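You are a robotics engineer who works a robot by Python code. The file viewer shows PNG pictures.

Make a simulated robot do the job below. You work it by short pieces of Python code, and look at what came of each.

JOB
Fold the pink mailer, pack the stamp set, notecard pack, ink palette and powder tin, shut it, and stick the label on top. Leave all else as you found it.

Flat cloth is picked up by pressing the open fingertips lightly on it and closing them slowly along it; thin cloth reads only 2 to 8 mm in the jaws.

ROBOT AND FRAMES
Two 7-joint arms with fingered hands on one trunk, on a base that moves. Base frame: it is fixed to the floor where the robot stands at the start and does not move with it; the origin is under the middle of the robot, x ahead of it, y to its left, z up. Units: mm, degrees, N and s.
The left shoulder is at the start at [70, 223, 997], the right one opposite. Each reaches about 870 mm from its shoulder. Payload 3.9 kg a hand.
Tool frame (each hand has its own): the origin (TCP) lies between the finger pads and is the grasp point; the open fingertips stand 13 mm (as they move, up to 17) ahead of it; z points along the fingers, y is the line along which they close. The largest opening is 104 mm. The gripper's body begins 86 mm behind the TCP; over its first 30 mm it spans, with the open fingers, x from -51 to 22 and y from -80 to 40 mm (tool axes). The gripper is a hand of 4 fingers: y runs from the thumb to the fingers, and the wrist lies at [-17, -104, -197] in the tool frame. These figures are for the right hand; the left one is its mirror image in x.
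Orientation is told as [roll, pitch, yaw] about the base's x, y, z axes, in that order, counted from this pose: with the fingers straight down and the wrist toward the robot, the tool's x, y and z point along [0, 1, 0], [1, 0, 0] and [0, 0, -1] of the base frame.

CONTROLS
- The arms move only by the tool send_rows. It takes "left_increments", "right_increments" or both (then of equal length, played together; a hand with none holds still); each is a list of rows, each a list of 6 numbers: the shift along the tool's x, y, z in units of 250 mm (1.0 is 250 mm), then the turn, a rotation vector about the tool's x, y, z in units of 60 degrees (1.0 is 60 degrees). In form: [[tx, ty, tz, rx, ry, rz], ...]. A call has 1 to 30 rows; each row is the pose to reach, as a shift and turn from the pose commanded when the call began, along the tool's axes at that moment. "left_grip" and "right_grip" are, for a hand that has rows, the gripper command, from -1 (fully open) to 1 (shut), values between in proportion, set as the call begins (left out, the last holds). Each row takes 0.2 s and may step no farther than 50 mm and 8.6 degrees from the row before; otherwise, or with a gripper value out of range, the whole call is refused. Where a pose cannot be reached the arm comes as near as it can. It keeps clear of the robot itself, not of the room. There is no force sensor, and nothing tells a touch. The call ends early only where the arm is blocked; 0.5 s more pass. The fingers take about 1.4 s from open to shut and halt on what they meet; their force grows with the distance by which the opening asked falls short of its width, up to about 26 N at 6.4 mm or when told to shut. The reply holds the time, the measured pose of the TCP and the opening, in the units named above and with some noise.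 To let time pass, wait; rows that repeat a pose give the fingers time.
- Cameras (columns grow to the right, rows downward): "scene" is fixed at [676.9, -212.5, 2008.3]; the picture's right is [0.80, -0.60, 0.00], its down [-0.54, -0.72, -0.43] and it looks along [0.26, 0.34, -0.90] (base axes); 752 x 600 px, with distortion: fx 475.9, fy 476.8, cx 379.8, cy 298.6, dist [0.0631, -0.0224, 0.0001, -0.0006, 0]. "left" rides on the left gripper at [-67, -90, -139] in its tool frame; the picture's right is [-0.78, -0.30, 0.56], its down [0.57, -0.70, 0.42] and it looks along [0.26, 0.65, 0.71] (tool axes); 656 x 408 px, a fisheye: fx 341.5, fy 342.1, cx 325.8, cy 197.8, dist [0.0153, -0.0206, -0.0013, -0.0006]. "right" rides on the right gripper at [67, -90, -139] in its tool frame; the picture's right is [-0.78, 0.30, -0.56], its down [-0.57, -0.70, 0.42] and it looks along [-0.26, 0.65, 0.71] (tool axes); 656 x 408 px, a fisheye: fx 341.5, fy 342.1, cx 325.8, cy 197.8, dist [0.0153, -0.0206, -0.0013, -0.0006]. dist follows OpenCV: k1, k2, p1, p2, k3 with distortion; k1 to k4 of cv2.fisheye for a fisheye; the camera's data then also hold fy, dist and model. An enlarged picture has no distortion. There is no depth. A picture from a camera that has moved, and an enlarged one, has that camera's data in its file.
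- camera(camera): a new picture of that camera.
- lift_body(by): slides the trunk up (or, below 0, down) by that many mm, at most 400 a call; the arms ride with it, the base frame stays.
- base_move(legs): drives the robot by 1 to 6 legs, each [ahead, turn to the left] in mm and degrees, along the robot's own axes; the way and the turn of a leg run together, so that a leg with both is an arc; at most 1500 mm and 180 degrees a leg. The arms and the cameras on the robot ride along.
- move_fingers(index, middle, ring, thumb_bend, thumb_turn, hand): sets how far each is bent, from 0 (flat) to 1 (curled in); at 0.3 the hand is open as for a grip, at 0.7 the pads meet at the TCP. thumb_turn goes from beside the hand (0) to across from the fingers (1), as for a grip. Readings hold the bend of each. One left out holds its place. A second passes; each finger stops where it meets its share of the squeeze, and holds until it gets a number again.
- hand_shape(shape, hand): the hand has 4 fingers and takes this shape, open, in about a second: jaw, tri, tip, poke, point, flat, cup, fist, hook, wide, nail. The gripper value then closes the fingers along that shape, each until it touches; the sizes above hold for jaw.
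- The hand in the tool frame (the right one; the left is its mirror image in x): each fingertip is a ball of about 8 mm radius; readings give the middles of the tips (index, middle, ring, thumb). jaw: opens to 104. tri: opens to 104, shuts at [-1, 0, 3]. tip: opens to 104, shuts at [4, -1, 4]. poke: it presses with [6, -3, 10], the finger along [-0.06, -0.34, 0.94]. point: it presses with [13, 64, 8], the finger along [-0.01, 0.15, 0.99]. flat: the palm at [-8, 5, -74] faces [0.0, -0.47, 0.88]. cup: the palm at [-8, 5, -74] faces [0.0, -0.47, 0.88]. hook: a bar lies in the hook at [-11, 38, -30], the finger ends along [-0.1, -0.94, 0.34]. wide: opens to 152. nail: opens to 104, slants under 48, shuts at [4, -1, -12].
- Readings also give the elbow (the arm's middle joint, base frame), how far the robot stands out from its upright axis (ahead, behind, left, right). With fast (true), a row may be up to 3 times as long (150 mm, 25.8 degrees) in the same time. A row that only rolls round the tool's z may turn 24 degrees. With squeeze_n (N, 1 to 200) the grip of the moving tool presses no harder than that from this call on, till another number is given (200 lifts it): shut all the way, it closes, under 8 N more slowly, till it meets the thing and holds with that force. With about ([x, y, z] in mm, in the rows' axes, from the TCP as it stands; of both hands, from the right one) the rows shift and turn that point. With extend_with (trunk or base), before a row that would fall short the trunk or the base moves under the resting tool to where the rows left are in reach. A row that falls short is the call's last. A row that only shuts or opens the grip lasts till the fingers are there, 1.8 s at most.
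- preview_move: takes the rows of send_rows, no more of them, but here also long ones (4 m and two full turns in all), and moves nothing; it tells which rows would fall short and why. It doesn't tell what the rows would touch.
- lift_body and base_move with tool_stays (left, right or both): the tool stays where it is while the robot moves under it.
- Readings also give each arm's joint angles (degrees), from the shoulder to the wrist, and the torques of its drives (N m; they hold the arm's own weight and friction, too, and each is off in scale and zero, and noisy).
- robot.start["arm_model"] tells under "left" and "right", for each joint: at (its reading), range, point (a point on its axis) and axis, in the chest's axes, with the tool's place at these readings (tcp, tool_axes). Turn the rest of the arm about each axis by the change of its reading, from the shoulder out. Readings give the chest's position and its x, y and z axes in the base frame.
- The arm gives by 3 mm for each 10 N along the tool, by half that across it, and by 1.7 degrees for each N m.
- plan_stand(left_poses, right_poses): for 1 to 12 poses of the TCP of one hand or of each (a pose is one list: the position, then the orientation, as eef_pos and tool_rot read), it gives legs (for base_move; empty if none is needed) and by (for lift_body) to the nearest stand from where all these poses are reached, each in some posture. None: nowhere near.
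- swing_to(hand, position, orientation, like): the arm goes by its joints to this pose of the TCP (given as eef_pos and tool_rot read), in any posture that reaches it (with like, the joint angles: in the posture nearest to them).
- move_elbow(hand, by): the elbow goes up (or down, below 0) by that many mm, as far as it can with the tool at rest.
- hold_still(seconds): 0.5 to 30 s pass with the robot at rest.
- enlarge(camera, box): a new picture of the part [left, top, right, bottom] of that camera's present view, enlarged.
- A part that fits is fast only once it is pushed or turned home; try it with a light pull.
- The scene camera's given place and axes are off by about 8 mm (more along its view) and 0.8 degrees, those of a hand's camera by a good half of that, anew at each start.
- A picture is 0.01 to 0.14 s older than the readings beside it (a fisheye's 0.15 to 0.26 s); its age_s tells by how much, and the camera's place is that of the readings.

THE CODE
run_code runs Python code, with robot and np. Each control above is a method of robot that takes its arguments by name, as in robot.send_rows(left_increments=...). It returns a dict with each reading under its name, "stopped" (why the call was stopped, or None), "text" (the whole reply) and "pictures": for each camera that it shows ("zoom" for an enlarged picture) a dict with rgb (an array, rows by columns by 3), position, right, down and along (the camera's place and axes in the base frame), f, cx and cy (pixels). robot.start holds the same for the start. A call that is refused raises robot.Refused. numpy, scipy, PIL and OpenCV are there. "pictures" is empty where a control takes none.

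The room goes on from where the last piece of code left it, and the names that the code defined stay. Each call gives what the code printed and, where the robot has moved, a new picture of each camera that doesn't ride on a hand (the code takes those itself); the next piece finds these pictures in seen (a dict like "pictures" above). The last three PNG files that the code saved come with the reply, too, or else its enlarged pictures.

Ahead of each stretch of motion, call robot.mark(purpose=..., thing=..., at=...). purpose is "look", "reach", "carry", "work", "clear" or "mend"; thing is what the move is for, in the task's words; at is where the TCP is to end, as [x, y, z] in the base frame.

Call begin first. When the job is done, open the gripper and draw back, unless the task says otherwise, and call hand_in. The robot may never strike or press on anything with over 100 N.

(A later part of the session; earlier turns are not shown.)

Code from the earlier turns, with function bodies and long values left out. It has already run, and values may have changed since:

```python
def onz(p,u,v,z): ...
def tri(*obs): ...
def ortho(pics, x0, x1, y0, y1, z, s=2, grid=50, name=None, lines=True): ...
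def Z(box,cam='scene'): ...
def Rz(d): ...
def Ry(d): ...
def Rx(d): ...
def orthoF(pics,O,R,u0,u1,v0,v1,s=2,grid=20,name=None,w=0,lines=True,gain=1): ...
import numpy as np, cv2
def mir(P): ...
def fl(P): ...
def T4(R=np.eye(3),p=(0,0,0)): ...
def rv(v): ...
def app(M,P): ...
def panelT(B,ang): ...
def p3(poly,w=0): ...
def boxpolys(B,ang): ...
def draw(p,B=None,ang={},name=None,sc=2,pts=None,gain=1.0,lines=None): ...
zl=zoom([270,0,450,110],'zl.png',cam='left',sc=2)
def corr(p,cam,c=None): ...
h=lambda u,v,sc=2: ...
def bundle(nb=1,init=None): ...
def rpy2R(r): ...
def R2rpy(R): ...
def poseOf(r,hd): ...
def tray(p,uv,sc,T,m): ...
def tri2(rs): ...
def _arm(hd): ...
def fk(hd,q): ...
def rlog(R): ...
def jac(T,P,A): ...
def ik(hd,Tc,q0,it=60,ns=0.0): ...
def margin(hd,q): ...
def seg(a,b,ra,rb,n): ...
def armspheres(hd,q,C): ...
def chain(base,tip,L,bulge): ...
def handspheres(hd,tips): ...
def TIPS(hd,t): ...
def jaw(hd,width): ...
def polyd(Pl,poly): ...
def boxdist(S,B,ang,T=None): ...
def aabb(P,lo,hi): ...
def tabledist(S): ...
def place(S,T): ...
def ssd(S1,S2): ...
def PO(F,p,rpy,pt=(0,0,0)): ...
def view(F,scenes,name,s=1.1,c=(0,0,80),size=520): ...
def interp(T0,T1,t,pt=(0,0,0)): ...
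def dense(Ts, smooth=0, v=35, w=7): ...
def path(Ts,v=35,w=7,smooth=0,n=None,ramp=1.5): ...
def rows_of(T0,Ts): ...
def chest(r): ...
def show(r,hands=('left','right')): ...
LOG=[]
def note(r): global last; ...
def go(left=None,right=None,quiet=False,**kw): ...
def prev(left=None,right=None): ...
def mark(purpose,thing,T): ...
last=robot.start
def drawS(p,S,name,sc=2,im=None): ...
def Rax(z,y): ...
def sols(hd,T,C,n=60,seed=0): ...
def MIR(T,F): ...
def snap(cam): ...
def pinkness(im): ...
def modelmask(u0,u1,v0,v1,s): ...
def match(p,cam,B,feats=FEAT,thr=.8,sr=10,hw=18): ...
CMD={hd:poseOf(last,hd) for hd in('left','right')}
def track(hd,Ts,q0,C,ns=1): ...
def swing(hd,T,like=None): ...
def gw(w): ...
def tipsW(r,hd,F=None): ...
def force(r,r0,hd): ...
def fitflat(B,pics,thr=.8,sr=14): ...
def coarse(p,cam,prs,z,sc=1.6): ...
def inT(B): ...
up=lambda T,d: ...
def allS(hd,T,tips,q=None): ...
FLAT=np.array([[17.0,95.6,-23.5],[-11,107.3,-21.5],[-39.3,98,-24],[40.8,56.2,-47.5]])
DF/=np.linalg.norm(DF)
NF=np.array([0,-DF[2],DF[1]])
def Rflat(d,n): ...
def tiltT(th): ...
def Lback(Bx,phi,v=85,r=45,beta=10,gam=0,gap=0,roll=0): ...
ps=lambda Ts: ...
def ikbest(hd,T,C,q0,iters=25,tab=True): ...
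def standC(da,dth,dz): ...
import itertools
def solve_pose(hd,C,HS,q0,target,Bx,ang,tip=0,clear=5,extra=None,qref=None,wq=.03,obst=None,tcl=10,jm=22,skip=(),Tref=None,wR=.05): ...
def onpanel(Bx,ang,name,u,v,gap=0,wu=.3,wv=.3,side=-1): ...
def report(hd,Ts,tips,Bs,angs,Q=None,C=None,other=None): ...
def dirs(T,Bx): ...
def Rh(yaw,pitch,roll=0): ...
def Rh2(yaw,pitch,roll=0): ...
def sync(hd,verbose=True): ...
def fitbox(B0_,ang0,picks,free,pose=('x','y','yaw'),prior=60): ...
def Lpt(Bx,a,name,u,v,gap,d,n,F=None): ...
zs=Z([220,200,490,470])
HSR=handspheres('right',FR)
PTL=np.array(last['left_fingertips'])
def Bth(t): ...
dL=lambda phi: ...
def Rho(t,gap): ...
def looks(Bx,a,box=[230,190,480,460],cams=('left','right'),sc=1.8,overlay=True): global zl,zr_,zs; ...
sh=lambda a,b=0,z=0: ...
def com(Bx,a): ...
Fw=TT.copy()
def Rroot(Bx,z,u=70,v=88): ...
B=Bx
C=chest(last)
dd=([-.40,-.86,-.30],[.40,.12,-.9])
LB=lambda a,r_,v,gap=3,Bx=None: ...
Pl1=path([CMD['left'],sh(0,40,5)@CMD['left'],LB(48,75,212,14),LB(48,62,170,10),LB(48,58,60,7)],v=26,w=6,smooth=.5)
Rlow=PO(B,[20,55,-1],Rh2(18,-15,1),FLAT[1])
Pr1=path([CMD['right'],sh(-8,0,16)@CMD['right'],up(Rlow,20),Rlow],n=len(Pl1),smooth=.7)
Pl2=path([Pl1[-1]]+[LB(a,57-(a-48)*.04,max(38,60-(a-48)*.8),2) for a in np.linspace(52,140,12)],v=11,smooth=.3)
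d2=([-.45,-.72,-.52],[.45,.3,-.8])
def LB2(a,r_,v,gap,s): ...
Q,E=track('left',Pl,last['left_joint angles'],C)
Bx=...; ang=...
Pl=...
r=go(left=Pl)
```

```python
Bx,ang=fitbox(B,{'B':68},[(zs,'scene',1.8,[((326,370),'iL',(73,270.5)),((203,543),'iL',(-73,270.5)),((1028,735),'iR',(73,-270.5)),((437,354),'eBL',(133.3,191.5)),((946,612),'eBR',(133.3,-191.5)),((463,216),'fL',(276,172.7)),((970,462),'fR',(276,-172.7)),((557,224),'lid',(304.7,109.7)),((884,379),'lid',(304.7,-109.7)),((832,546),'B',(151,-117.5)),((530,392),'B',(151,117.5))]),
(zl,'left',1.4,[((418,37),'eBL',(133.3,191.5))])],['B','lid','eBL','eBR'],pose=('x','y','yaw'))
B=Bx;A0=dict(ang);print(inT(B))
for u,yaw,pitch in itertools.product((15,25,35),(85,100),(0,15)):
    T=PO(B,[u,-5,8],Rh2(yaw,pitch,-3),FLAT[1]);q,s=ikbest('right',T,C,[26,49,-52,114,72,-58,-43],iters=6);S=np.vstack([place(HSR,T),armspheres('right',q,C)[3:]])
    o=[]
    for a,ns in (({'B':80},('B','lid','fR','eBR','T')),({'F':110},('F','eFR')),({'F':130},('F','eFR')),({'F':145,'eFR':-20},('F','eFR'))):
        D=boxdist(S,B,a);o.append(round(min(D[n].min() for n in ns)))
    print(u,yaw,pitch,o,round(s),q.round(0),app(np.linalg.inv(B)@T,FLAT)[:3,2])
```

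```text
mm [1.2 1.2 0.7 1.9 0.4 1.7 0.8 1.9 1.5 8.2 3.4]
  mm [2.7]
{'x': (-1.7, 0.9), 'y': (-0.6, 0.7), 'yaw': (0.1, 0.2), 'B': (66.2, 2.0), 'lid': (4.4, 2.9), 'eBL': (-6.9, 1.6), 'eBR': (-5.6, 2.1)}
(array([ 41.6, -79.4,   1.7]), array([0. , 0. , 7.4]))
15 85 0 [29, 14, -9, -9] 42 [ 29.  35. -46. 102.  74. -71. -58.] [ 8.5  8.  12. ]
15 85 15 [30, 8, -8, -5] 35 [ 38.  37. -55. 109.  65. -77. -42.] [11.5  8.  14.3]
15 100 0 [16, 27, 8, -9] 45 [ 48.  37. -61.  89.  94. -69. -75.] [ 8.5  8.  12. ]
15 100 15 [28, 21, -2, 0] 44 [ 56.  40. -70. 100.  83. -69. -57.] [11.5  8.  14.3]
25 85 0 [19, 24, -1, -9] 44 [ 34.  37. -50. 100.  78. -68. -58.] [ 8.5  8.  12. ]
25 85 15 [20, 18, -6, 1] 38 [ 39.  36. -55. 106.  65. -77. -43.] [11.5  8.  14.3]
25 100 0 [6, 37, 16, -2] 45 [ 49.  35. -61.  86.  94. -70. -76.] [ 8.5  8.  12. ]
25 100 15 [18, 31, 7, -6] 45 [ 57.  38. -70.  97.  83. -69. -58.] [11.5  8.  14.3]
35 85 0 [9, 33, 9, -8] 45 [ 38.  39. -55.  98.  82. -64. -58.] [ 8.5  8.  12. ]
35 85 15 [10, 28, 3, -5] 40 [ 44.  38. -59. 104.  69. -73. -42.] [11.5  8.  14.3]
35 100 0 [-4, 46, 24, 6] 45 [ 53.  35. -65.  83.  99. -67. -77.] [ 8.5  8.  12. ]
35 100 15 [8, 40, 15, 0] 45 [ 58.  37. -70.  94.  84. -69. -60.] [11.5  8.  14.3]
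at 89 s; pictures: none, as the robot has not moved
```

```python
JR=jaw('right',104);HJ=handspheres('right',JR)
Rj=PO(B,[18,-38,6],Rh2(90,-0.5,0));q,s=ikbest('right',Rj,C,[26,49,-52,114,72,-58,-43],iters=6);SRj=np.vstack([place(HJ,Rj),armspheres('right',q,C)[3:]]);print(q,s)
for a in ({'B':80,'F':130},{'B':80,'F':145,'eFR':-20},{'B':55,'eBL':150}): report('right',[Rj],JR,B,a,[q],C);D=boxdist(SRj,B,a);print({n:round(D[n].min()) for n in ('B','lid','fR','F','eFR','eBL')})
HS=handspheres('left',PTL);q=np.array(last['left_joint angles']);Tp=poseOf(last,'left');WE=[];AE=[]
for e,b in ((-10,66),(15,74),(40,78),(65,76),(90,68),(115,60),(135,54),(152,52)):
    a={'B':b,'eBL':e,'lid':3}
    q,Tp,c,rp=solve_pose('left',C,HS,q,onpanel(B,a,'eBL',114,168,gap=1.5,wu=.8,wv=.8),B,a,qref=q,clear=14,tcl=14,obst=SRj,Tref=Tp,wR=.12);WE.append(Tp);AE.append(a)
    print(a,q.round(0),rp,np.array([B[:3,:3].T@Tp[:3,:3]@v for v in (DF,NF)]).ravel()*100,app(np.linalg.inv(B)@Tp,PTL[0]))
```

```text
[ 43.2  30.2 -57.4  96.5  81.5 -68.4 -53.1] 45
0 base:-6#1 sR:14#3 B:18#2 | table -4#1 jm 47 [ 43.  30. -57.  96.  81. -68. -53.] 
{'B': 18, 'lid': 26, 'fR': 22, 'F': 26, 'eFR': 47, 'eBL': 90}
0 base:-6#1 F:14#7 sR:14#3 | table -4#1 jm 47 [ 43.  30. -57.  96.  81. -68. -53.] 
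{'B': 18, 'lid': 26, 'fR': 22, 'F': 14, 'eFR': 36, 'eBL': 90}
0 base:-6#1 sR:14#3 B:18#2 | table -4#1 jm 47 [ 43.  30. -57.  96.  81. -68. -53.] 
{'B': 18, 'lid': 55, 'fR': 76, 'F': 75, 'eFR': 93, 'eBL': 21}
{'B': 66, 'eBL': -10, 'lid': 3} [  21.   47.  -11.   70.   99.  -93. -116.] {'err': 0.1, 'box': ('eBL', 10.8), 'tab': 13.9, 'jm': 22, 'ob': 137} [-50.7 -77.9 -37.   45.6  12.2 -88.2] [110.2 165.4  24. ]
{'B': 74, 'eBL': 15, 'lid': 3} [  16.   49.   -9.   78.  101.  -93. -113.] {'err': 0.0, 'box': ('eBL', 25.1), 'tab': 22.9, 'jm': 22, 'ob': 133} [-52.3 -77.3 -35.8  44.6  10.9 -88.8] [ 85.3 168.9  34.2]
{'B': 78, 'eBL': 40, 'lid': 3} [  12.   49.   -8.   85.  102.  -92. -111.] {'err': 0.0, 'box': ('eBL', 35.3), 'tab': 26.8, 'jm': 23, 'ob': 121} [-53.7 -76.9 -34.8  43.8   9.8 -89.3] [ 61.8 162.8  39. ]
{'B': 76, 'eBL': 65, 'lid': 3} [  10.   49.   -8.   89.  102.  -91. -108.] {'err': 0.0, 'box': ('fL', 26.0), 'tab': 30.8, 'jm': 24, 'ob': 104} [-54.5 -76.6 -34.1  43.4   9.  -89.7] [ 46.9 148.2  43.7]
{'B': 68, 'eBL': 90, 'lid': 3} [  10.   46.   -7.   85.  107.  -91. -106.] {'err': 0.1, 'box': ('fL', 13.8), 'tab': 22.5, 'jm': 24, 'ob': 84} [-51.6 -83.5 -19.1  30.3   3.1 -95.2] [ 45.  127.8  50.9]
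{'B': 60, 'eBL': 115, 'lid': 3} [  -0.   42.   -1.   91.  110.  -80. -101.] {'err': 0.1, 'box': ('fL', 13.6), 'tab': 13.8, 'jm': 35, 'ob': 64} [-28.2 -95.8  -5.8  23.6  -1.1 -97.2] [ 52.9 105.6  54.9]
{'B': 54, 'eBL': 135, 'lid': 3} [ -8.  39.   2. 100. 105. -67. -97.] {'err': 0.1, 'box': ('fL', 13.8), 'tab': 13.9, 'jm': 44, 'ob': 54} [ -8.5 -99.5  -5.7  28.1   3.1 -95.9] [64.6 89.1 53.2]
{'B': 52, 'eBL': 152, 'lid': 3} [-14.  38.   1. 109.  96. -56. -88.] {'err': 0.1, 'box': ('fL', 13.8), 'tab': 13.9, 'jm': 35, 'ob': 46} [  8.  -99.  -11.3  28.7  13.2 -94.9] [74.5 77.8 47.4]
at 89 s; pictures: none, as the robot has not moved
```

```python
Rhov=up(Rj,40)
Pr=path([CMD['right'],up(CMD['right'],35),Rhov],v=28,w=7.5,smooth=1)
Le0=T4(np.eye(3),-panelT(B,A0)['eBL'][:3,2]*5)@up(WE[0],3)
Pl=path([CMD['left'],LB(60,50,110,12),Le0],n=len(Pr),smooth=.6)
Q,E=track('right',Pr,last['right_joint angles'],C);report('right',Pr,FLAT,B,A0,Q,C)
Q,E=track('left',Pl,last['left_joint angles'],C);report('left',Pl[::2],PTL,B,A0,Q[::2],C)
prev(left=Pl,right=Pr)
mark('reach','pink mailer base and back left ear',Le0)
r=go(left=Pl,right=Pr)
note(robot.hand_shape(shape='jaw',hand='right'));r_free=last
r=go(right=path([Rhov,up(Rj,12),Rj],v=9,ramp=1));print(force(r,r_free,'right'),tipsW(r,'right',B))
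```

```text
0 base:-1#0 F:15#29 sL:30#3 | table 1#0 jm 31 [ -3.  27. -68. 113. -26. -44.  45.] 
1 base:23#0 F:40#29 sL:42#0 | table 24#0 jm 26 [  1.  29. -69. 118. -19. -47.  41.] 
2 base:31#0 sL:46#0 B:47#2 | table 32#0 jm 23 [  8.  33. -69. 121.  -8. -47.  36.] 
3 base:34#0 B:42#2 sL:47#0 | table 36#0 jm 22 [ 15.  37. -70. 122.   3. -46.  30.] 
4 base:37#0 B:38#2 sL:49#0 | table 39#0 jm 22 [ 22.  40. -71. 122.  14. -44.  25.] 
5 B:35#2 base:41#0 lid:47#2 | table 42#0 jm 22 [ 30.  43. -73. 122.  25. -42.  18.] 
6 B:33#2 lid:43#2 base:44#0 | table 46#0 jm 23 [ 38.  45. -75. 121.  38. -39.  10.] 
7 B:32#2 lid:40#2 base:47#0 | table 49#0 jm 25 [ 47.  47. -78. 119.  52. -37.   1.] 
8 B:32#2 lid:38#2 base:50#1 | table 52#1 jm 27 [ 54.  47. -81. 117.  66. -36. -11.] 
9 B:33#2 lid:38#2 base:53#1 | table 55#1 jm 31 [ 60.  46. -81. 113.  81. -38. -24.] 
10 B:36#2 lid:39#2 base:56#1 | table 58#1 jm 35 [ 63.  45. -80. 109.  92. -43. -37.] 
11 B:38#2 lid:41#2 base:59#1 | table 61#1 jm 41 [ 65.  42. -79. 103. 100. -49. -47.] 
12 B:40#2 lid:42#2 base:60#1 | table 62#1 jm 43 [ 66.  41. -78. 101. 102. -52. -50.] 
0 B:26#0 lid:31#10 fL:38#59 | table 16#30 jm 25 [  32.   36.  -14.   62.   95.  -90. -112.] 
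1 B:23#0 lid:29#10 fL:34#8 | table 16#30 jm 24 [  30.   37.  -13.   63.   96.  -91. -113.] 
2 B:20#0 eBL:26#9 lid:27#10 | table 16#30 jm 23 [  28.   39.  -12.   64.   96.  -92. -113.] 
3 B:17#0 eBL:18#0 lid:28#10 | table 16#30 jm 22 [  26.   41.  -11.   66.   97.  -93. -114.] 
4 eBL:14#0 B:20#0 fL:35#0 | table 16#30 jm 22 [  25.   43.  -11.   67.   97.  -93. -115.] 
5 eBL:10#0 B:33#0 sL:37#0 | table 15#30 jm 21 [  23.   44.  -10.   68.   97.  -94. -116.] 
6 eBL:8#0 sL:35#0 B:44#0 | table 15#30 jm 21 [  22.   46.  -10.   69.   98.  -94. -117.] 
every row is in reach
t 91.9 stopped None chest [400.0, 62.8, 1209.9]
left table [205.  159.1  -9. ] [  17.7  -11.5 -125.5] err(table) [-0.4  0.6 -0.1] rot [-0.6  0.4 -0.6] w 45.3
   q [22.2, 45.4, -9.8, 67.9, 97.9, -93.9, -116.8] tau [13.47, 10.74, 6.02, 5.55, 0.27, -0.13, 0.11] 
   tips [[-16.6, 94.4, -24.2], [10.9, -6.9, -55.0], [29.9, -9.3, -60.7], [-12.1, 35.7, -34.5]] [0.0, 0.99, 1.0, 1.0, 1.0]
right table [  64.5 -113.6   46.9] [ 0.4  0.  97.5] err(table) [ 0.1  1.2 -0.8] rot [ 0.5  0.4 -0. ] w 0.0
   q [63.1, 40.1, -75.1, 101.3, 98.7, -54.5, -48.9] tau [19.86, 4.7, 12.87, 1.75, -0.21, 0.32, 0.07] 
   tips [[16.6, 96.0, -24.9], [-11.5, 102.3, -15.0], [-38.6, 97.0, -23.3], [42.3, 56.4, -46.8]] [0.0, 0.01, 0.0, 0.33, 0.0]
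t 94.3 stopped None chest [398.2, 61.3, 1210.4]
right table [  63.9 -113.2   14. ] [-0.1 -1.  97.5] err(table) [-0.4  1.5  6.3] rot [-0.5 -0.1 -0. ] w 96.0
   q [59.7, 37.7, -75.9, 97.2, 97.7, -52.6, -53.2] tau [14.57, 4.45, 6.23, 0.59, -0.88, -0.12, -0.01] 
   tips [[11.3, 59.4, 3.0], [-10.8, 61.6, 2.8], [-35.2, 59.1, -0.4], [-0.2, -60.0, 1.4]] [0.3, 0.3, 0.3, 0.36, 0.97]
[-1.2 -3.  18.5] [[  6.5  23.   10.3]
 [ 28.6  25.2  10.6]
 [ 53.   22.7  13.8]
 [ 18.1 -96.4   9.9]]
at 95 s; pictures: scene
```

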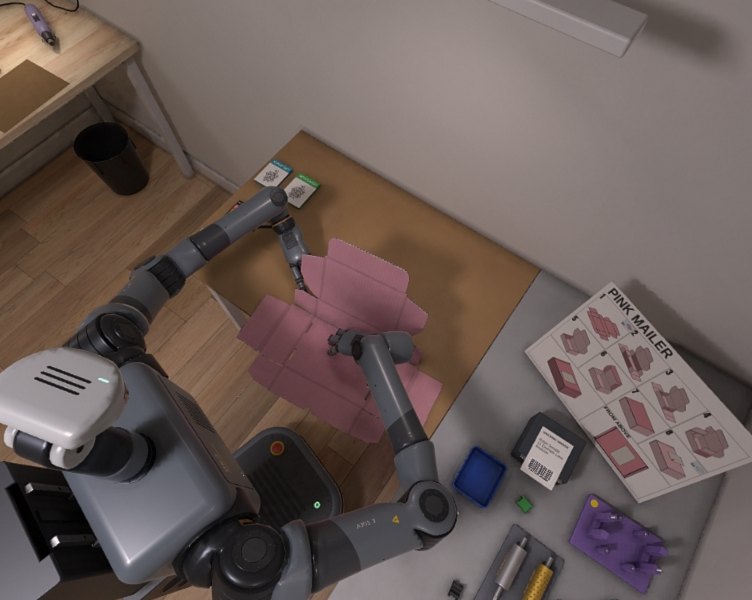

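```python
Pl=path([CMD['left']]+WE[:-1]+[interp(WE[-2],WE[-1],.6)],v=16,w=5,smooth=.4);print(len(Pl))
mark('work','pink mailer back left ear',Pl[-1])
r=go(left=Pl)
looks(B,{'B':53,'eBL':145,'lid':3},box=[240,230,420,400],cams=('left','right'))
```

```text
16
t 99.7 stopped None chest [399.1, 62.3, 1207.2]
left table [126.   86.8  -7.8] [ 18.5 -28.  -92. ] err(table) [-0.8  0.1  0. ] rot [-0.7 -0.2 -0.4] w 47.2
   q [-11.6, 37.9, 2.1, 104.6, 100.7, -61.4, -92.2] tau [7.03, 7.39, 5.97, 7.83, 0.46, 0.44, 0.16] 
   tips [[-16.3, 97.2, -29.0], [10.9, -6.9, -55.0], [29.9, -9.3, -60.7], [-12.1, 35.7, -34.5]] [0.0, 0.99, 1.0, 1.0, 1.0]
at 104 s; pictures: scene, a.png, b.png, c.png
```

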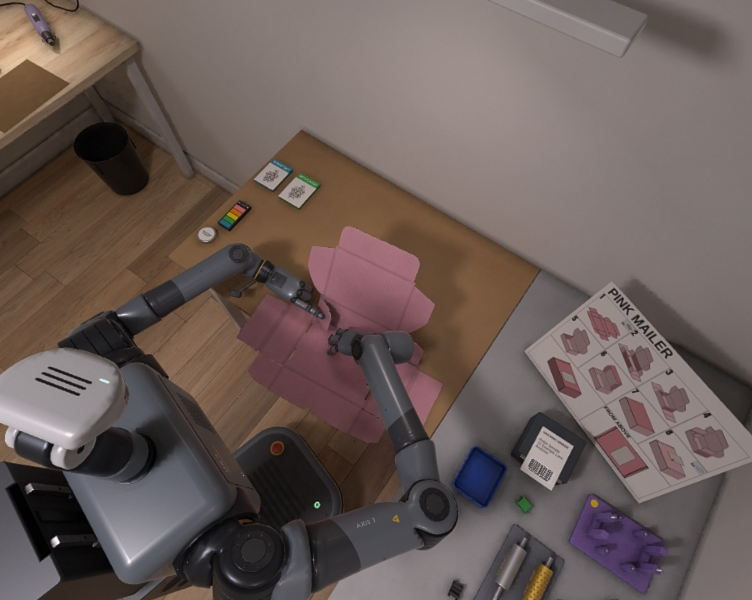

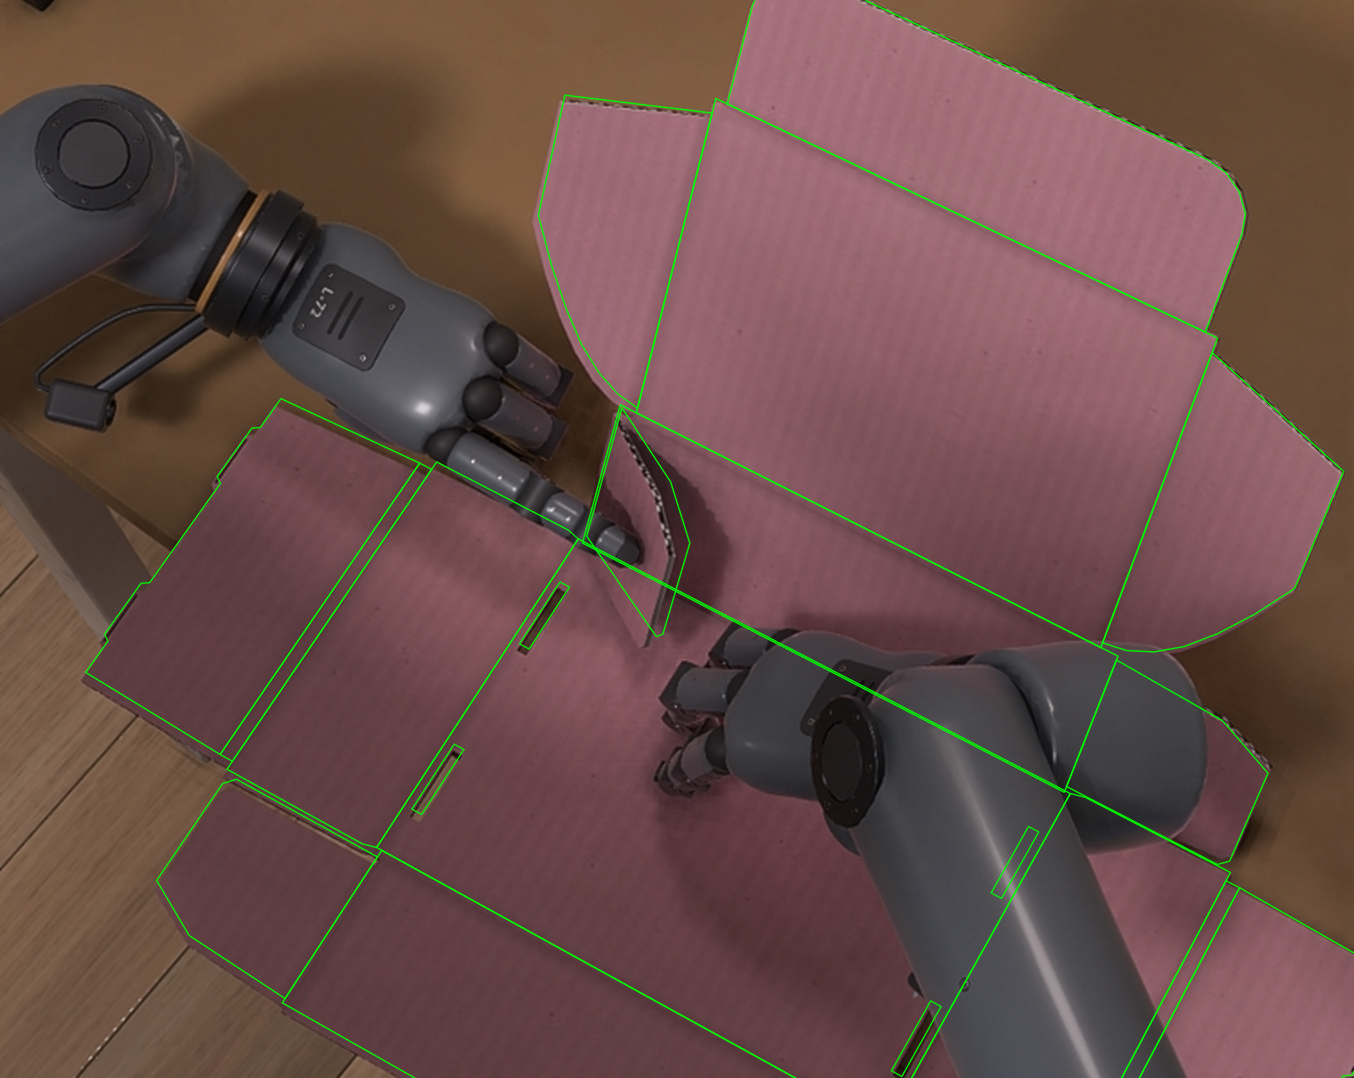

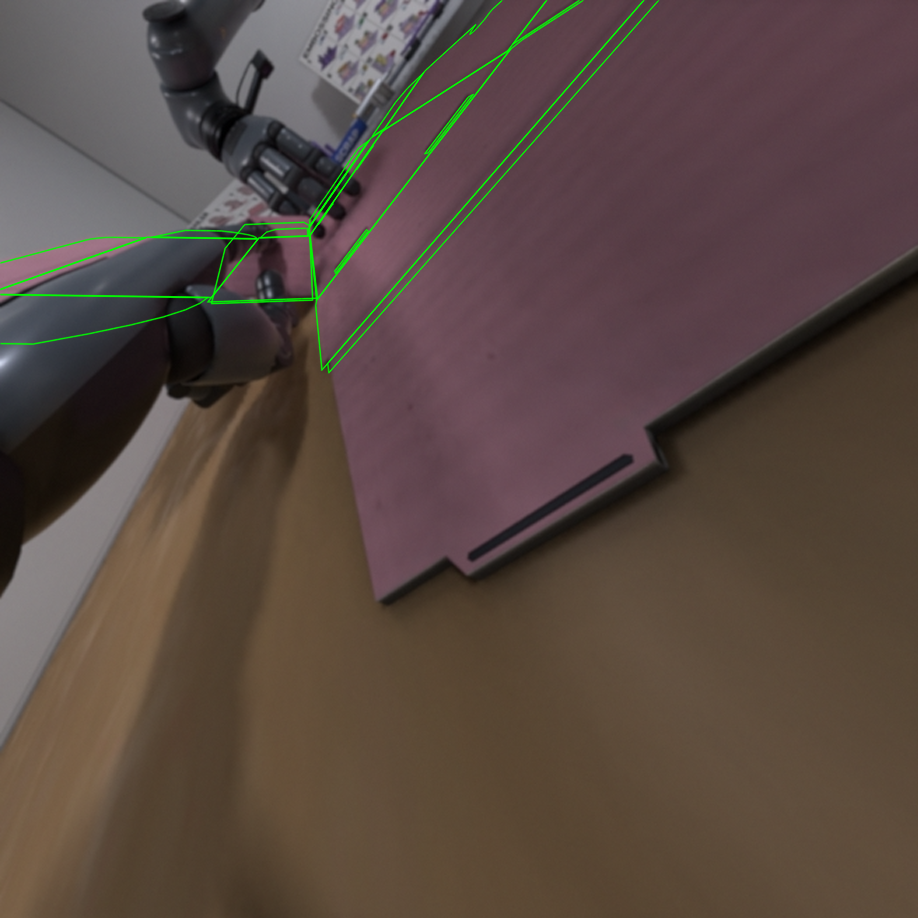

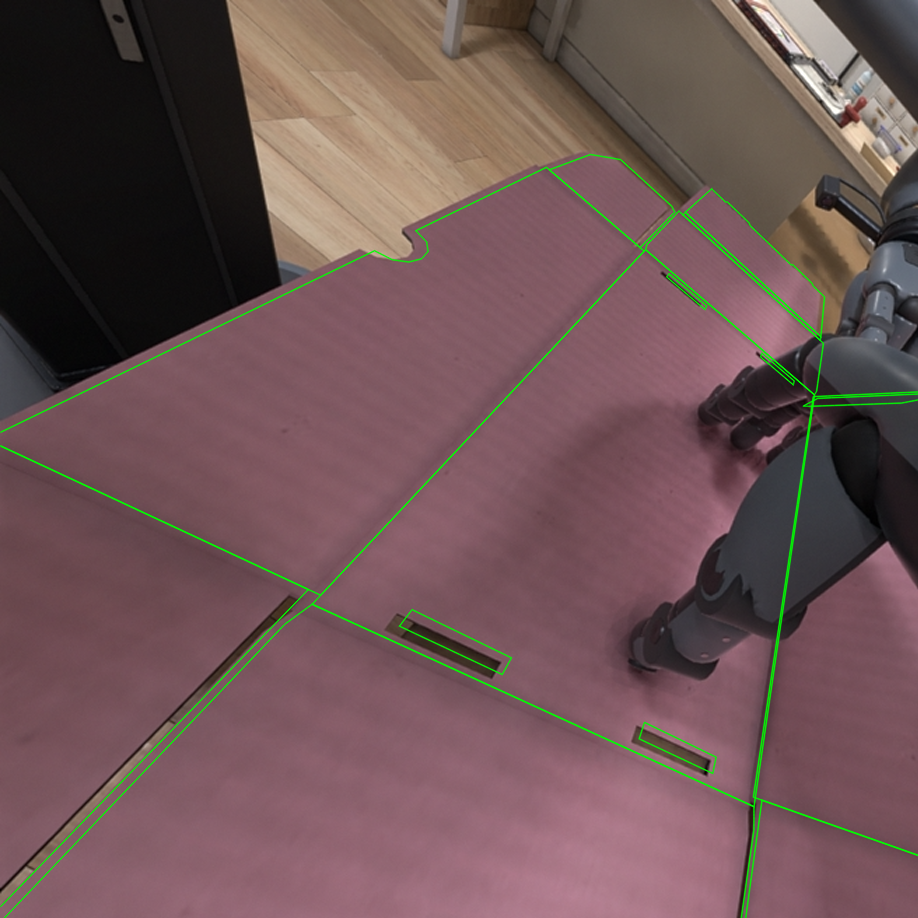

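```python
B=sh(-2.5,0)@B
SRj=allS('right',poseOf(last,'right'),last['right_fingertips'],last['right_joint angles'])
A1={'B':66,'lid':3,'eBL':75}
def plan(hd,tips,tip,seq,q,Tp,obst,clear=12,tcl=14,wR=.1,wq=.03,Bx=None,jm=25,extra=None):
    HS_=handspheres(hd,tips);W=[];Bx=B if Bx is None else Bx
    for a,name,u,v,gap in seq:
        q,Tp,c,rp=solve_pose(hd,C,HS_,q,onpanel(Bx,a,name,u,v,gap=gap,wu=.8,wv=.8),Bx,a,tip=tip,qref=q,wq=wq,clear=clear,tcl=tcl,obst=obst,Tref=Tp,wR=wR,jm=jm,extra=extra);W.append(Tp)
        print({k:round(v) for k,v in a.items()},q.round(0),rp,(np.array([Bx[:3,:3].T@Tp[:3,:3]@v for v in (DF,NF)]).ravel()*100).round(),app(np.linalg.inv(Bx)@Tp,tips[tip]).round())
    return W,q
T0=PO(B,[-132,0,-16],Rflat([.75,-.62,-.05],[0,0,-1]),PTL[0]);q0,e=ik('left',np.linalg.inv(C)@T0,[-30,40,-10,110,60,-20,-50]);print(q0,e)
WF,q=plan('left',PTL,0,[(dict(A1,F=f),'F',-78.5-r_,0,g) for f,r_,g in ((0,54,6),(25,54,2),(50,54,2),(75,54,2),(100,54,2),(125,54,0),(146,54,-5))],q0,T0,SRj)
```

```text
[-61.   13.2 -38.6 121.4  36.5   8.1 -54.2] 0.005477999960381826
{'B': 66, 'lid': 3, 'eBL': 75, 'F': 0} [-42.  34. -50. 116.  57.  29. -56.] {'err': 0.0, 'box': ('F', 10.6), 'tab': 84.3, 'jm': 24, 'ob': 129} [ 73. -68.  10.   4. -11. -99.] [-132.   -0.  -16.]
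{'B': 66, 'lid': 3, 'eBL': 75, 'F': 25} [-41.  36. -51. 119.  57.  32. -55.] {'err': 0.0, 'box': ('F', 18.4), 'tab': 84.9, 'jm': 25, 'ob': 125} [ 72. -67.  16.   7. -15. -99.] [-132.   -0.   12.]
{'B': 66, 'lid': 3, 'eBL': 75, 'F': 50} [-41.  36. -51. 119.  53.  33. -51.] {'err': 0.0, 'box': ('F', 28.7), 'tab': 80.7, 'jm': 25, 'ob': 112} [ 72. -65.  23.  12. -20. -97.] [-121.   -0.   34.]
{'B': 66, 'lid': 3, 'eBL': 75, 'F': 75} [-40.  35. -50. 119.  50.  34. -48.] {'err': 0.0, 'box': ('F', 25.6), 'tab': 72.6, 'jm': 25, 'ob': 92} [ 72. -63.  28.  16. -24. -96.] [-103.   -0.   49.]
{'B': 66, 'lid': 3, 'eBL': 75, 'F': 100} [-41.  29. -48. 119.  53.  33. -49.] {'err': 0.0, 'box': ('F', 11.9), 'tab': 59.7, 'jm': 25, 'ob': 69} [ 79. -54.  27.  14. -27. -95.] [-80.  -0.  54.]
{'B': 66, 'lid': 3, 'eBL': 75, 'F': 125} [-41.  22. -49. 119.  70.  38. -56.] {'err': 0.3, 'box': ('F', 11.4), 'tab': 44.3, 'jm': 25, 'ob': 45} [ 93. -31.  18.   4. -40. -91.] [-55.   0.  48.]
{'B': 66, 'lid': 3, 'eBL': 75, 'F': 146} [-32.  20. -54. 120.  92.  52. -59.] {'err': 1.2, 'box': ('F', 8.6), 'tab': 26.0, 'jm': 24, 'ob': 30} [ 99. -11.   1.  -5. -55. -83.] [-37.  -0.  32.]
at 104 s; pictures: none, as the robot has not moved
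```

```python
def trunk(T,S):
    P=(S[:,:3]-C[:3,3])@C[:3,:3]
    d=np.minimum(aabb(P,[-150,-150,-230],[130,150,100]),aabb(P,[-200,-110,-900],[40,110,0]))-S[:,3]
    return np.minimum(d[:-8]-50,0)*.3
for nm,d,n,qq in (('palm down',[.45,-.88,-.15],[0,0,-1],[-30,50,-10,120,80,-30,-70]),('thumb up',[.35,-.9,-.2],[-1,0,-.5],[-30,50,-10,120,80,-30,0])):
    T0=PO(B,[-132,0,-16],Rflat(d,n),PTL[0]);q0,e=ik('left',np.linalg.inv(C)@T0,qq);print(nm,q0,e)
    WF,q=plan('left',PTL,0,[(dict(A1,F=f),'F',-78.5-r_,0,g) for f,r_,g in ((0,54,6),(25,54,2),(50,54,2),(75,54,2),(100,54,2),(125,54,0),(146,54,-1))],q0,T0,SRj,jm=12,extra=trunk,wR=.15)
    globals()['WF_'+nm[:4]]=WF
```

```text
palm down [-50.8  28.3 -30.1 129.7  49.8 -16.4 -56.6] 0.0055695101432986695
{'B': 66, 'lid': 3, 'eBL': 75, 'F': 0} [-54.  29. -48. 127. -39. -25.  64.] {'err': 3.3, 'box': ('F', 3.6), 'tab': 87.8, 'jm': 12, 'ob': 133} [ 68. -56. -48. -63. -12. -76.] [-136.   -1.  -16.]
{'B': 66, 'lid': 3, 'eBL': 75, 'F': 25} [-54.  32. -45. 126. -38. -12.  70.] {'err': 1.9, 'box': ('F', 3.4), 'tab': 83.1, 'jm': 12, 'ob': 124} [ 68. -65. -36. -63. -24. -74.] [-131.   -1.   11.]
{'B': 66, 'lid': 3, 'eBL': 75, 'F': 50} [-53.  33. -42. 125. -32.  -1.  67.] {'err': 1.4, 'box': ('F', 14.3), 'tab': 79.2, 'jm': 13, 'ob': 111} [ 66. -71. -23. -61. -33. -72.] [-120.   -1.   33.]
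{'B': 66, 'lid': 3, 'eBL': 75, 'F': 75} [-51.  33. -39. 123. -29.   6.  65.] {'err': 0.4, 'box': ('F', 24.3), 'tab': 72.3, 'jm': 15, 'ob': 92} [ 66. -74. -12. -55. -37. -75.] [-103.   -0.   48.]
{'B': 66, 'lid': 3, 'eBL': 75, 'F': 100} [-48.  32. -37. 121. -28.   8.  65.] {'err': 0.0, 'box': ('F', 20.4), 'tab': 60.8, 'jm': 18, 'ob': 69} [ 66. -74.  -8. -52. -39. -76.] [-80.  -0.  54.]
{'B': 66, 'lid': 3, 'eBL': 75, 'F': 125} [-49.  24. -37. 120. -29.   3.  64.] {'err': 0.1, 'box': ('F', 11.6), 'tab': 44.4, 'jm': 17, 'ob': 45} [ 75. -65. -11. -49. -45. -74.] [-55.  -0.  48.]
{'B': 66, 'lid': 3, 'eBL': 75, 'F': 146} [-46.  24. -40. 118. -75. -16. 113.] {'err': 0.4, 'box': ('F', 11.6), 'tab': 29.3, 'jm': 20, 'ob': 31} [ 86. -44. -23. -44. -44. -78.] [-38.  -0.  36.]
thumb up [-39.8  40.3 -27.5 124.9  95.1 -30.5 -29.8] 0.0021827047136018015
{'B': 66, 'lid': 3, 'eBL': 75, 'F': 0} [-44.  20. -18. 109. 115. -47. -61.] {'err': 0.3, 'box': ('F', 6.5), 'tab': 84.6, 'jm': 22, 'ob': 130} [ 48. -88.   5. -75. -44. -50.] [-133.   -0.  -16.]
{'B': 66, 'lid': 3, 'eBL': 75, 'F': 25} [-46.  22. -18. 115. 114. -45. -58.] {'err': 0.0, 'box': ('F', 10.6), 'tab': 84.9, 'jm': 20, 'ob': 125} [ 48. -88.   6. -75. -44. -50.] [-132.    0.   12.]
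{'B': 66, 'lid': 3, 'eBL': 75, 'F': 50} [-46.  24. -18. 119. 114. -44. -55.] {'err': 0.0, 'box': ('F', 16.5), 'tab': 80.7, 'jm': 20, 'ob': 112} [ 48. -88.   7. -75. -45. -50.] [-121.    0.   34.]
{'B': 66, 'lid': 3, 'eBL': 75, 'F': 75} [-45.  25. -17. 122. 113. -43. -52.] {'err': 0.0, 'box': ('F', 19.0), 'tab': 72.6, 'jm': 21, 'ob': 92} [ 48. -88.   8. -74. -45. -50.] [-103.    0.   49.]
{'B': 66, 'lid': 3, 'eBL': 75, 'F': 100} [-45.  25. -18. 124. 112. -37. -47.] {'err': 0.0, 'box': ('F', 11.9), 'tab': 60.8, 'jm': 20, 'ob': 69} [ 55. -83.   6. -73. -51. -47.] [-80.   0.  54.]
{'B': 66, 'lid': 3, 'eBL': 75, 'F': 125} [-47.  24. -24. 128. 106. -20. -38.] {'err': 0.2, 'box': ('F', 11.5), 'tab': 44.4, 'jm': 16, 'ob': 45} [ 72. -69.  -4. -65. -66. -38.] [-55.   0.  48.]
{'B': 66, 'lid': 3, 'eBL': 75, 'F': 146} [-47.  21. -29. 127. 109.  -8. -37.] {'err': 0.3, 'box': ('F', 11.5), 'tab': 29.4, 'jm': 17, 'ob': 31} [ 83. -54. -10. -54. -78. -30.] [-38.   0.  36.]
at 104 s; pictures: none, as the robot has not moved
```

```python
T0=PO(B,[-132,50,-16],Rflat([.4,-.9,0],[-.75,-.4,-.5]),PTL[0]);q0,e=ik('left',np.linalg.inv(C)@T0,[-44,20,-18,109,115,-47,-61])
WF,q=plan('left',PTL,0,[(dict(A1,F=f),'F',-78.5-r_,50,g) for f,r_,g in ((0,52,7),(25,52,2),(50,52,2),(75,52,2),(100,52,2),(125,52,-1),(146,52,-4))],q0,T0,SRj,jm=18,extra=trunk,wR=.15,clear=10)
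Tn=interp(WE[-2],WE[-1],1.15)
out1=T4(np.eye(3),B[:3,:3]@[-25,45,25])@interp(WE[4],WE[5],.7)
Tm1=PO(B,[-60,215,95],Rflat([.2,-.95,-.2],[-.2,-.1,-1]),PTL[0])
Tm2=PO(B,[-195,150,25],Rflat([.4,-.9,0],[-.65,-.35,-.6]),PTL[0])
Tm3=T4(np.eye(3),B[:3,:3]@[-50,30,-10])@WF[0]
Pa=path([CMD['left'],Tn],n=2)
Pb=path([Tn,WE[6],WE[5],interp(WE[4],WE[5],.3)@T4(np.eye(3)),out1,Tm1,Tm2,Tm3,WF[0]],v=30,w=7.5,smooth=.8);print(len(Pb))
Q,E=track('left',Pb,last['left_joint angles'],C);report('left',Pb,PTL,B,A1,Q,C,SRj)
prev(left=Pb)
```

```text
{'B': 66, 'lid': 3, 'eBL': 75, 'F': 0} [-44.  24. -12. 107. 119. -56. -62.] {'err': 0.0, 'box': ('F', 7.7), 'tab': 88.8, 'jm': 22, 'ob': 128} [ 42. -90.   6. -77. -39. -50.] [-131.   50.  -17.]
{'B': 66, 'lid': 3, 'eBL': 75, 'F': 25} [-47.  26. -12. 114. 119. -54. -60.] {'err': 0.0, 'box': ('F', 9.8), 'tab': 89.3, 'jm': 19, 'ob': 125} [ 42. -90.   7. -77. -40. -50.] [-130.   50.   11.]
{'B': 66, 'lid': 3, 'eBL': 75, 'F': 50} [-47.  28. -11. 117. 120. -53. -57.] {'err': 0.0, 'box': ('F', 14.7), 'tab': 84.9, 'jm': 19, 'ob': 114} [ 42. -90.   8. -77. -40. -50.] [-120.   50.   32.]
{'B': 66, 'lid': 3, 'eBL': 75, 'F': 75} [-46.  29. -10. 119. 120. -52. -53.] {'err': 0.0, 'box': ('F', 16.6), 'tab': 76.1, 'jm': 20, 'ob': 98} [ 42. -90.   8. -76. -40. -50.] [-102.   50.   47.]
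{'B': 66, 'lid': 3, 'eBL': 75, 'F': 100} [-48.  30. -11. 124. 120. -43. -48.] {'err': 0.1, 'box': ('sL', 9.8), 'tab': 63.5, 'jm': 18, 'ob': 77} [ 53. -85.   3. -75. -48. -46.] [-80.  50.  52.]
{'B': 66, 'lid': 3, 'eBL': 75, 'F': 125} [-48.  34. -17. 126. 131. -24. -51.] {'err': 0.2, 'box': ('sL', 9.4), 'tab': 44.7, 'jm': 18, 'ob': 54} [ 71. -70.  -4. -67. -66. -35.] [-55.  50.  46.]
{'B': 66, 'lid': 3, 'eBL': 75, 'F': 146} [-48.  29. -19. 124. 137. -18. -55.] {'err': 0.6, 'box': ('F', 9.6), 'tab': 26.5, 'jm': 18, 'ob': 38} [ 81. -59.  -8. -58. -76. -28.] [-38.  50.  32.]
26
0 eBL:-9#7 fL:9#18 B:12#3 | table 14#16 jm 36 [-14.  38.   1. 108.  97. -57. -89.] other 42
1 eBL:-6#7 fL:12#18 sL:15#28 | table 14#16 jm 42 [ -9.  39.   2. 102. 104. -66. -95.] other 49
2 eBL:-10#8 fL:15#18 sL:17#30 | table 14#16 jm 41 [ -5.  40.   1.  95. 107. -74. -99.] other 56
3 eBL:-8#9 fL:16#18 sL:19#30 | table 15#16 jm 34 [   0.   42.   -1.   90.  109.  -81. -101.] other 63
4 eBL:-7#10 fL:14#18 sL:23#30 | table 19#16 jm 29 [   4.   44.   -3.   88.  108.  -86. -103.] other 72
5 eBL:-4#0 fL:26#18 iL:34#30 | table 32#16 jm 28 [  -0.   46.    0.   92.  111.  -87. -102.] other 94
6 eBL:13#0 iL:41#16 rL:45#15 | table 41#16 jm 30 [  -8.   47.    5.   97.  113.  -85. -100.] other 111
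7 eBL:30#0 iL:43#16 rL:52#14 | table 44#16 jm 34 [-16.  48.   9. 104. 114. -81. -94.] other 122
8 iL:45#16 eBL:46#0 rL:58#14 | table 46#16 jm 34 [-24.  48.  12. 110. 115. -77. -89.] other 133
9 iL:47#16 eBL:62#0 rL:67#14 | table 49#16 jm 29 [-32.  48.  16. 115. 115. -73. -84.] other 146
10 iL:51#16 rL:76#14 eBL:79#0 | table 52#16 jm 24 [-40.  47.  19. 120. 115. -70. -79.] other 160
11 iL:54#15 rL:87#14 sL:87#0 | table 58#23 jm 19 [-47.  46.  22. 124. 115. -67. -75.] other 175
12 iL:54#14 rL:86#0 sL:87#0 | table 64#21 jm 12 [-54.  43.  24. 128. 115. -65. -71.] other 189
13 iL:44#21 rL:79#0 sL:80#0 | table 70#21 jm 10 [-56.  41.  22. 129. 115. -64. -70.] other 191
14 iL:31#21 rL:71#14 eFL:72#0 | table 81#21 jm 8 [-58.  38.  20. 128. 115. -64. -69.] other 193
15 iL:34#21 eFL:58#14 rL:67#21 | table 95#19 jm 7 [-59.  35.  17. 128. 116. -65. -69.] other 194
16 eFL:45#14 iL:47#19 rL:69#21 | table 107#18 jm 5 [-61.  32.  14. 127. 116. -65. -68.] other 197
17 eFL:43#14 iL:58#18 F:66#0 | table 123#18 jm 4 [-62.  30.  11. 125. 116. -66. -68.] other 202
18 eFL:39#0 F:55#0 iL:75#18 | table 142#18 jm 3 [-63.  27.   8. 123. 117. -66. -69.] other 209
19 eFL:41#0 F:50#0 iL:97#18 | table 159#0 jm 2 [-64.  25.   4. 120. 118. -67. -69.] other 217
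20 eFL:38#0 F:38#0 sL:104#0 | table 161#0 jm 4 [-62.  23.   1. 116. 118. -66. -69.] other 213
21 F:28#0 eFL:30#0 sL:99#0 | table 153#0 jm 8 [-58.  21.  -3. 113. 117. -66. -68.] other 200
22 F:26#0 eFL:35#10 base:96#0 | table 145#0 jm 13 [-53.  19.  -6. 108. 116. -65. -67.] other 188
23 F:17#0 eFL:29#7 base:79#0 | table 124#0 jm 16 [-50.  18.  -8. 107. 115. -63. -64.] other 165
24 F:9#9 eFL:14#6 base:54#0 | table 98#0 jm 19 [-47.  18.  -8. 108. 114. -61. -61.] other 137
25 F:7#9 eFL:10#5 base:46#0 | table 89#0 jm 21 [-45.  18.  -9. 108. 113. -60. -59.] other 128
every row is in reach
at 106 s; pictures: scene
```

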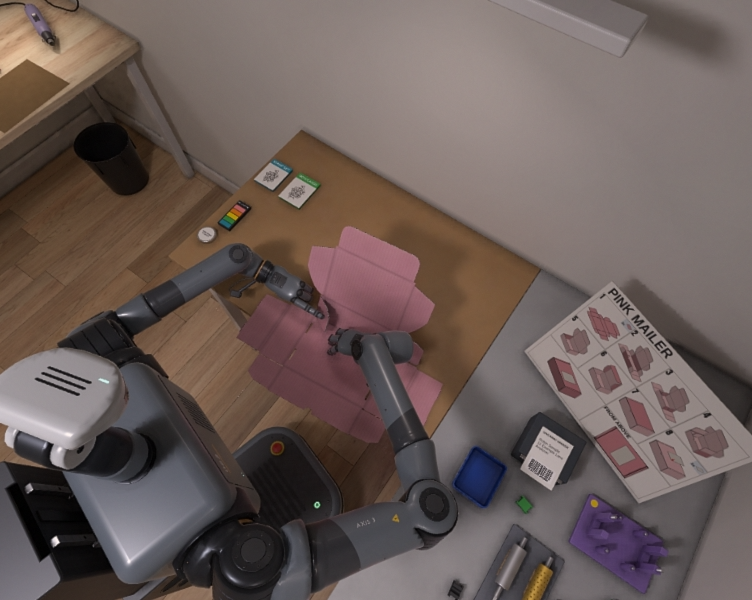

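```python
Tm2=PO(B,[-180,150,25],Rflat([.35,-.92,0],[-.65,-.3,-.6]),PTL[0]);Tm3=T4(np.eye(3),B[:3,:3]@[-38,30,-10])@WF[0]
Pb=path([Tn,WE[6],WE[5],interp(WE[4],WE[5],.3),out1,Tm1,Tm2,Tm3,WF[0]],v=30,w=7.5,smooth=.8)
report('left',Pb[12:],PTL,B,A1)
r=go(left=Pa+[Tn],quiet=True)
zs1=Z([240,230,420,400]);draw(corr(zs1,'scene'),B,{'B':52,'eBL':145,'lid':3},name='b.png',sc=1.8)
mark('reach','pink mailer front wall',WF[0])
r=go(left=Pb)
looks(B,A1,box=[220,220,480,480],cams=('right',))
```

```text
0 iL:53#14 rL:85#0 sL:86#0 | table 65#21  
1 iL:40#21 rL:77#0 sL:78#0 | table 70#21  
2 iL:28#21 rL:67#14 eFL:68#14 | table 80#21  
3 iL:31#21 eFL:52#14 rL:63#21 | table 92#19  
4 eFL:39#14 iL:42#19 rL:65#21 | table 104#18  
5 eFL:38#0 iL:53#18 F:58#0 | table 119#18  
6 eFL:32#0 F:46#0 iL:73#18 | table 139#18  
7 eFL:27#0 F:32#0 iL:89#18 | table 148#0  
8 F:16#0 eFL:18#0 sL:86#0 | table 142#0  
9 F:15#0 eFL:21#10 base:85#0 | table 135#0  
10 F:15#0 eFL:25#8 base:76#0 | table 121#0  
11 F:9#9 eFL:14#6 base:53#0 | table 97#0  
12 F:7#9 eFL:10#5 base:46#0 | table 89#0  
t 116.3 stopped None chest [399.2, 62.1, 1207.0]
left table [-177.3  -27.9  -65.6] [-66.6 -19.1 -26.4] err(table) [-0.6 -4.3  3.8] rot [-0.2 -0.5 -0.3] w 44.7
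   q [-44.9, 21.2, -10.7, 108.3, 116.4, -57.4, -60.1] tau [-2.92, 2.8, 1.46, 6.69, 1.01, -0.6, -0.03] 
   tips [[-15.5, 95.4, -24.1], [10.9, -6.9, -55.0], [29.9, -9.3, -60.7], [-12.1, 35.7, -34.5]] [0.01, 0.99, 1.0, 1.0, 1.0]
at 119 s; pictures: scene, b.png, a.png, c.png
```

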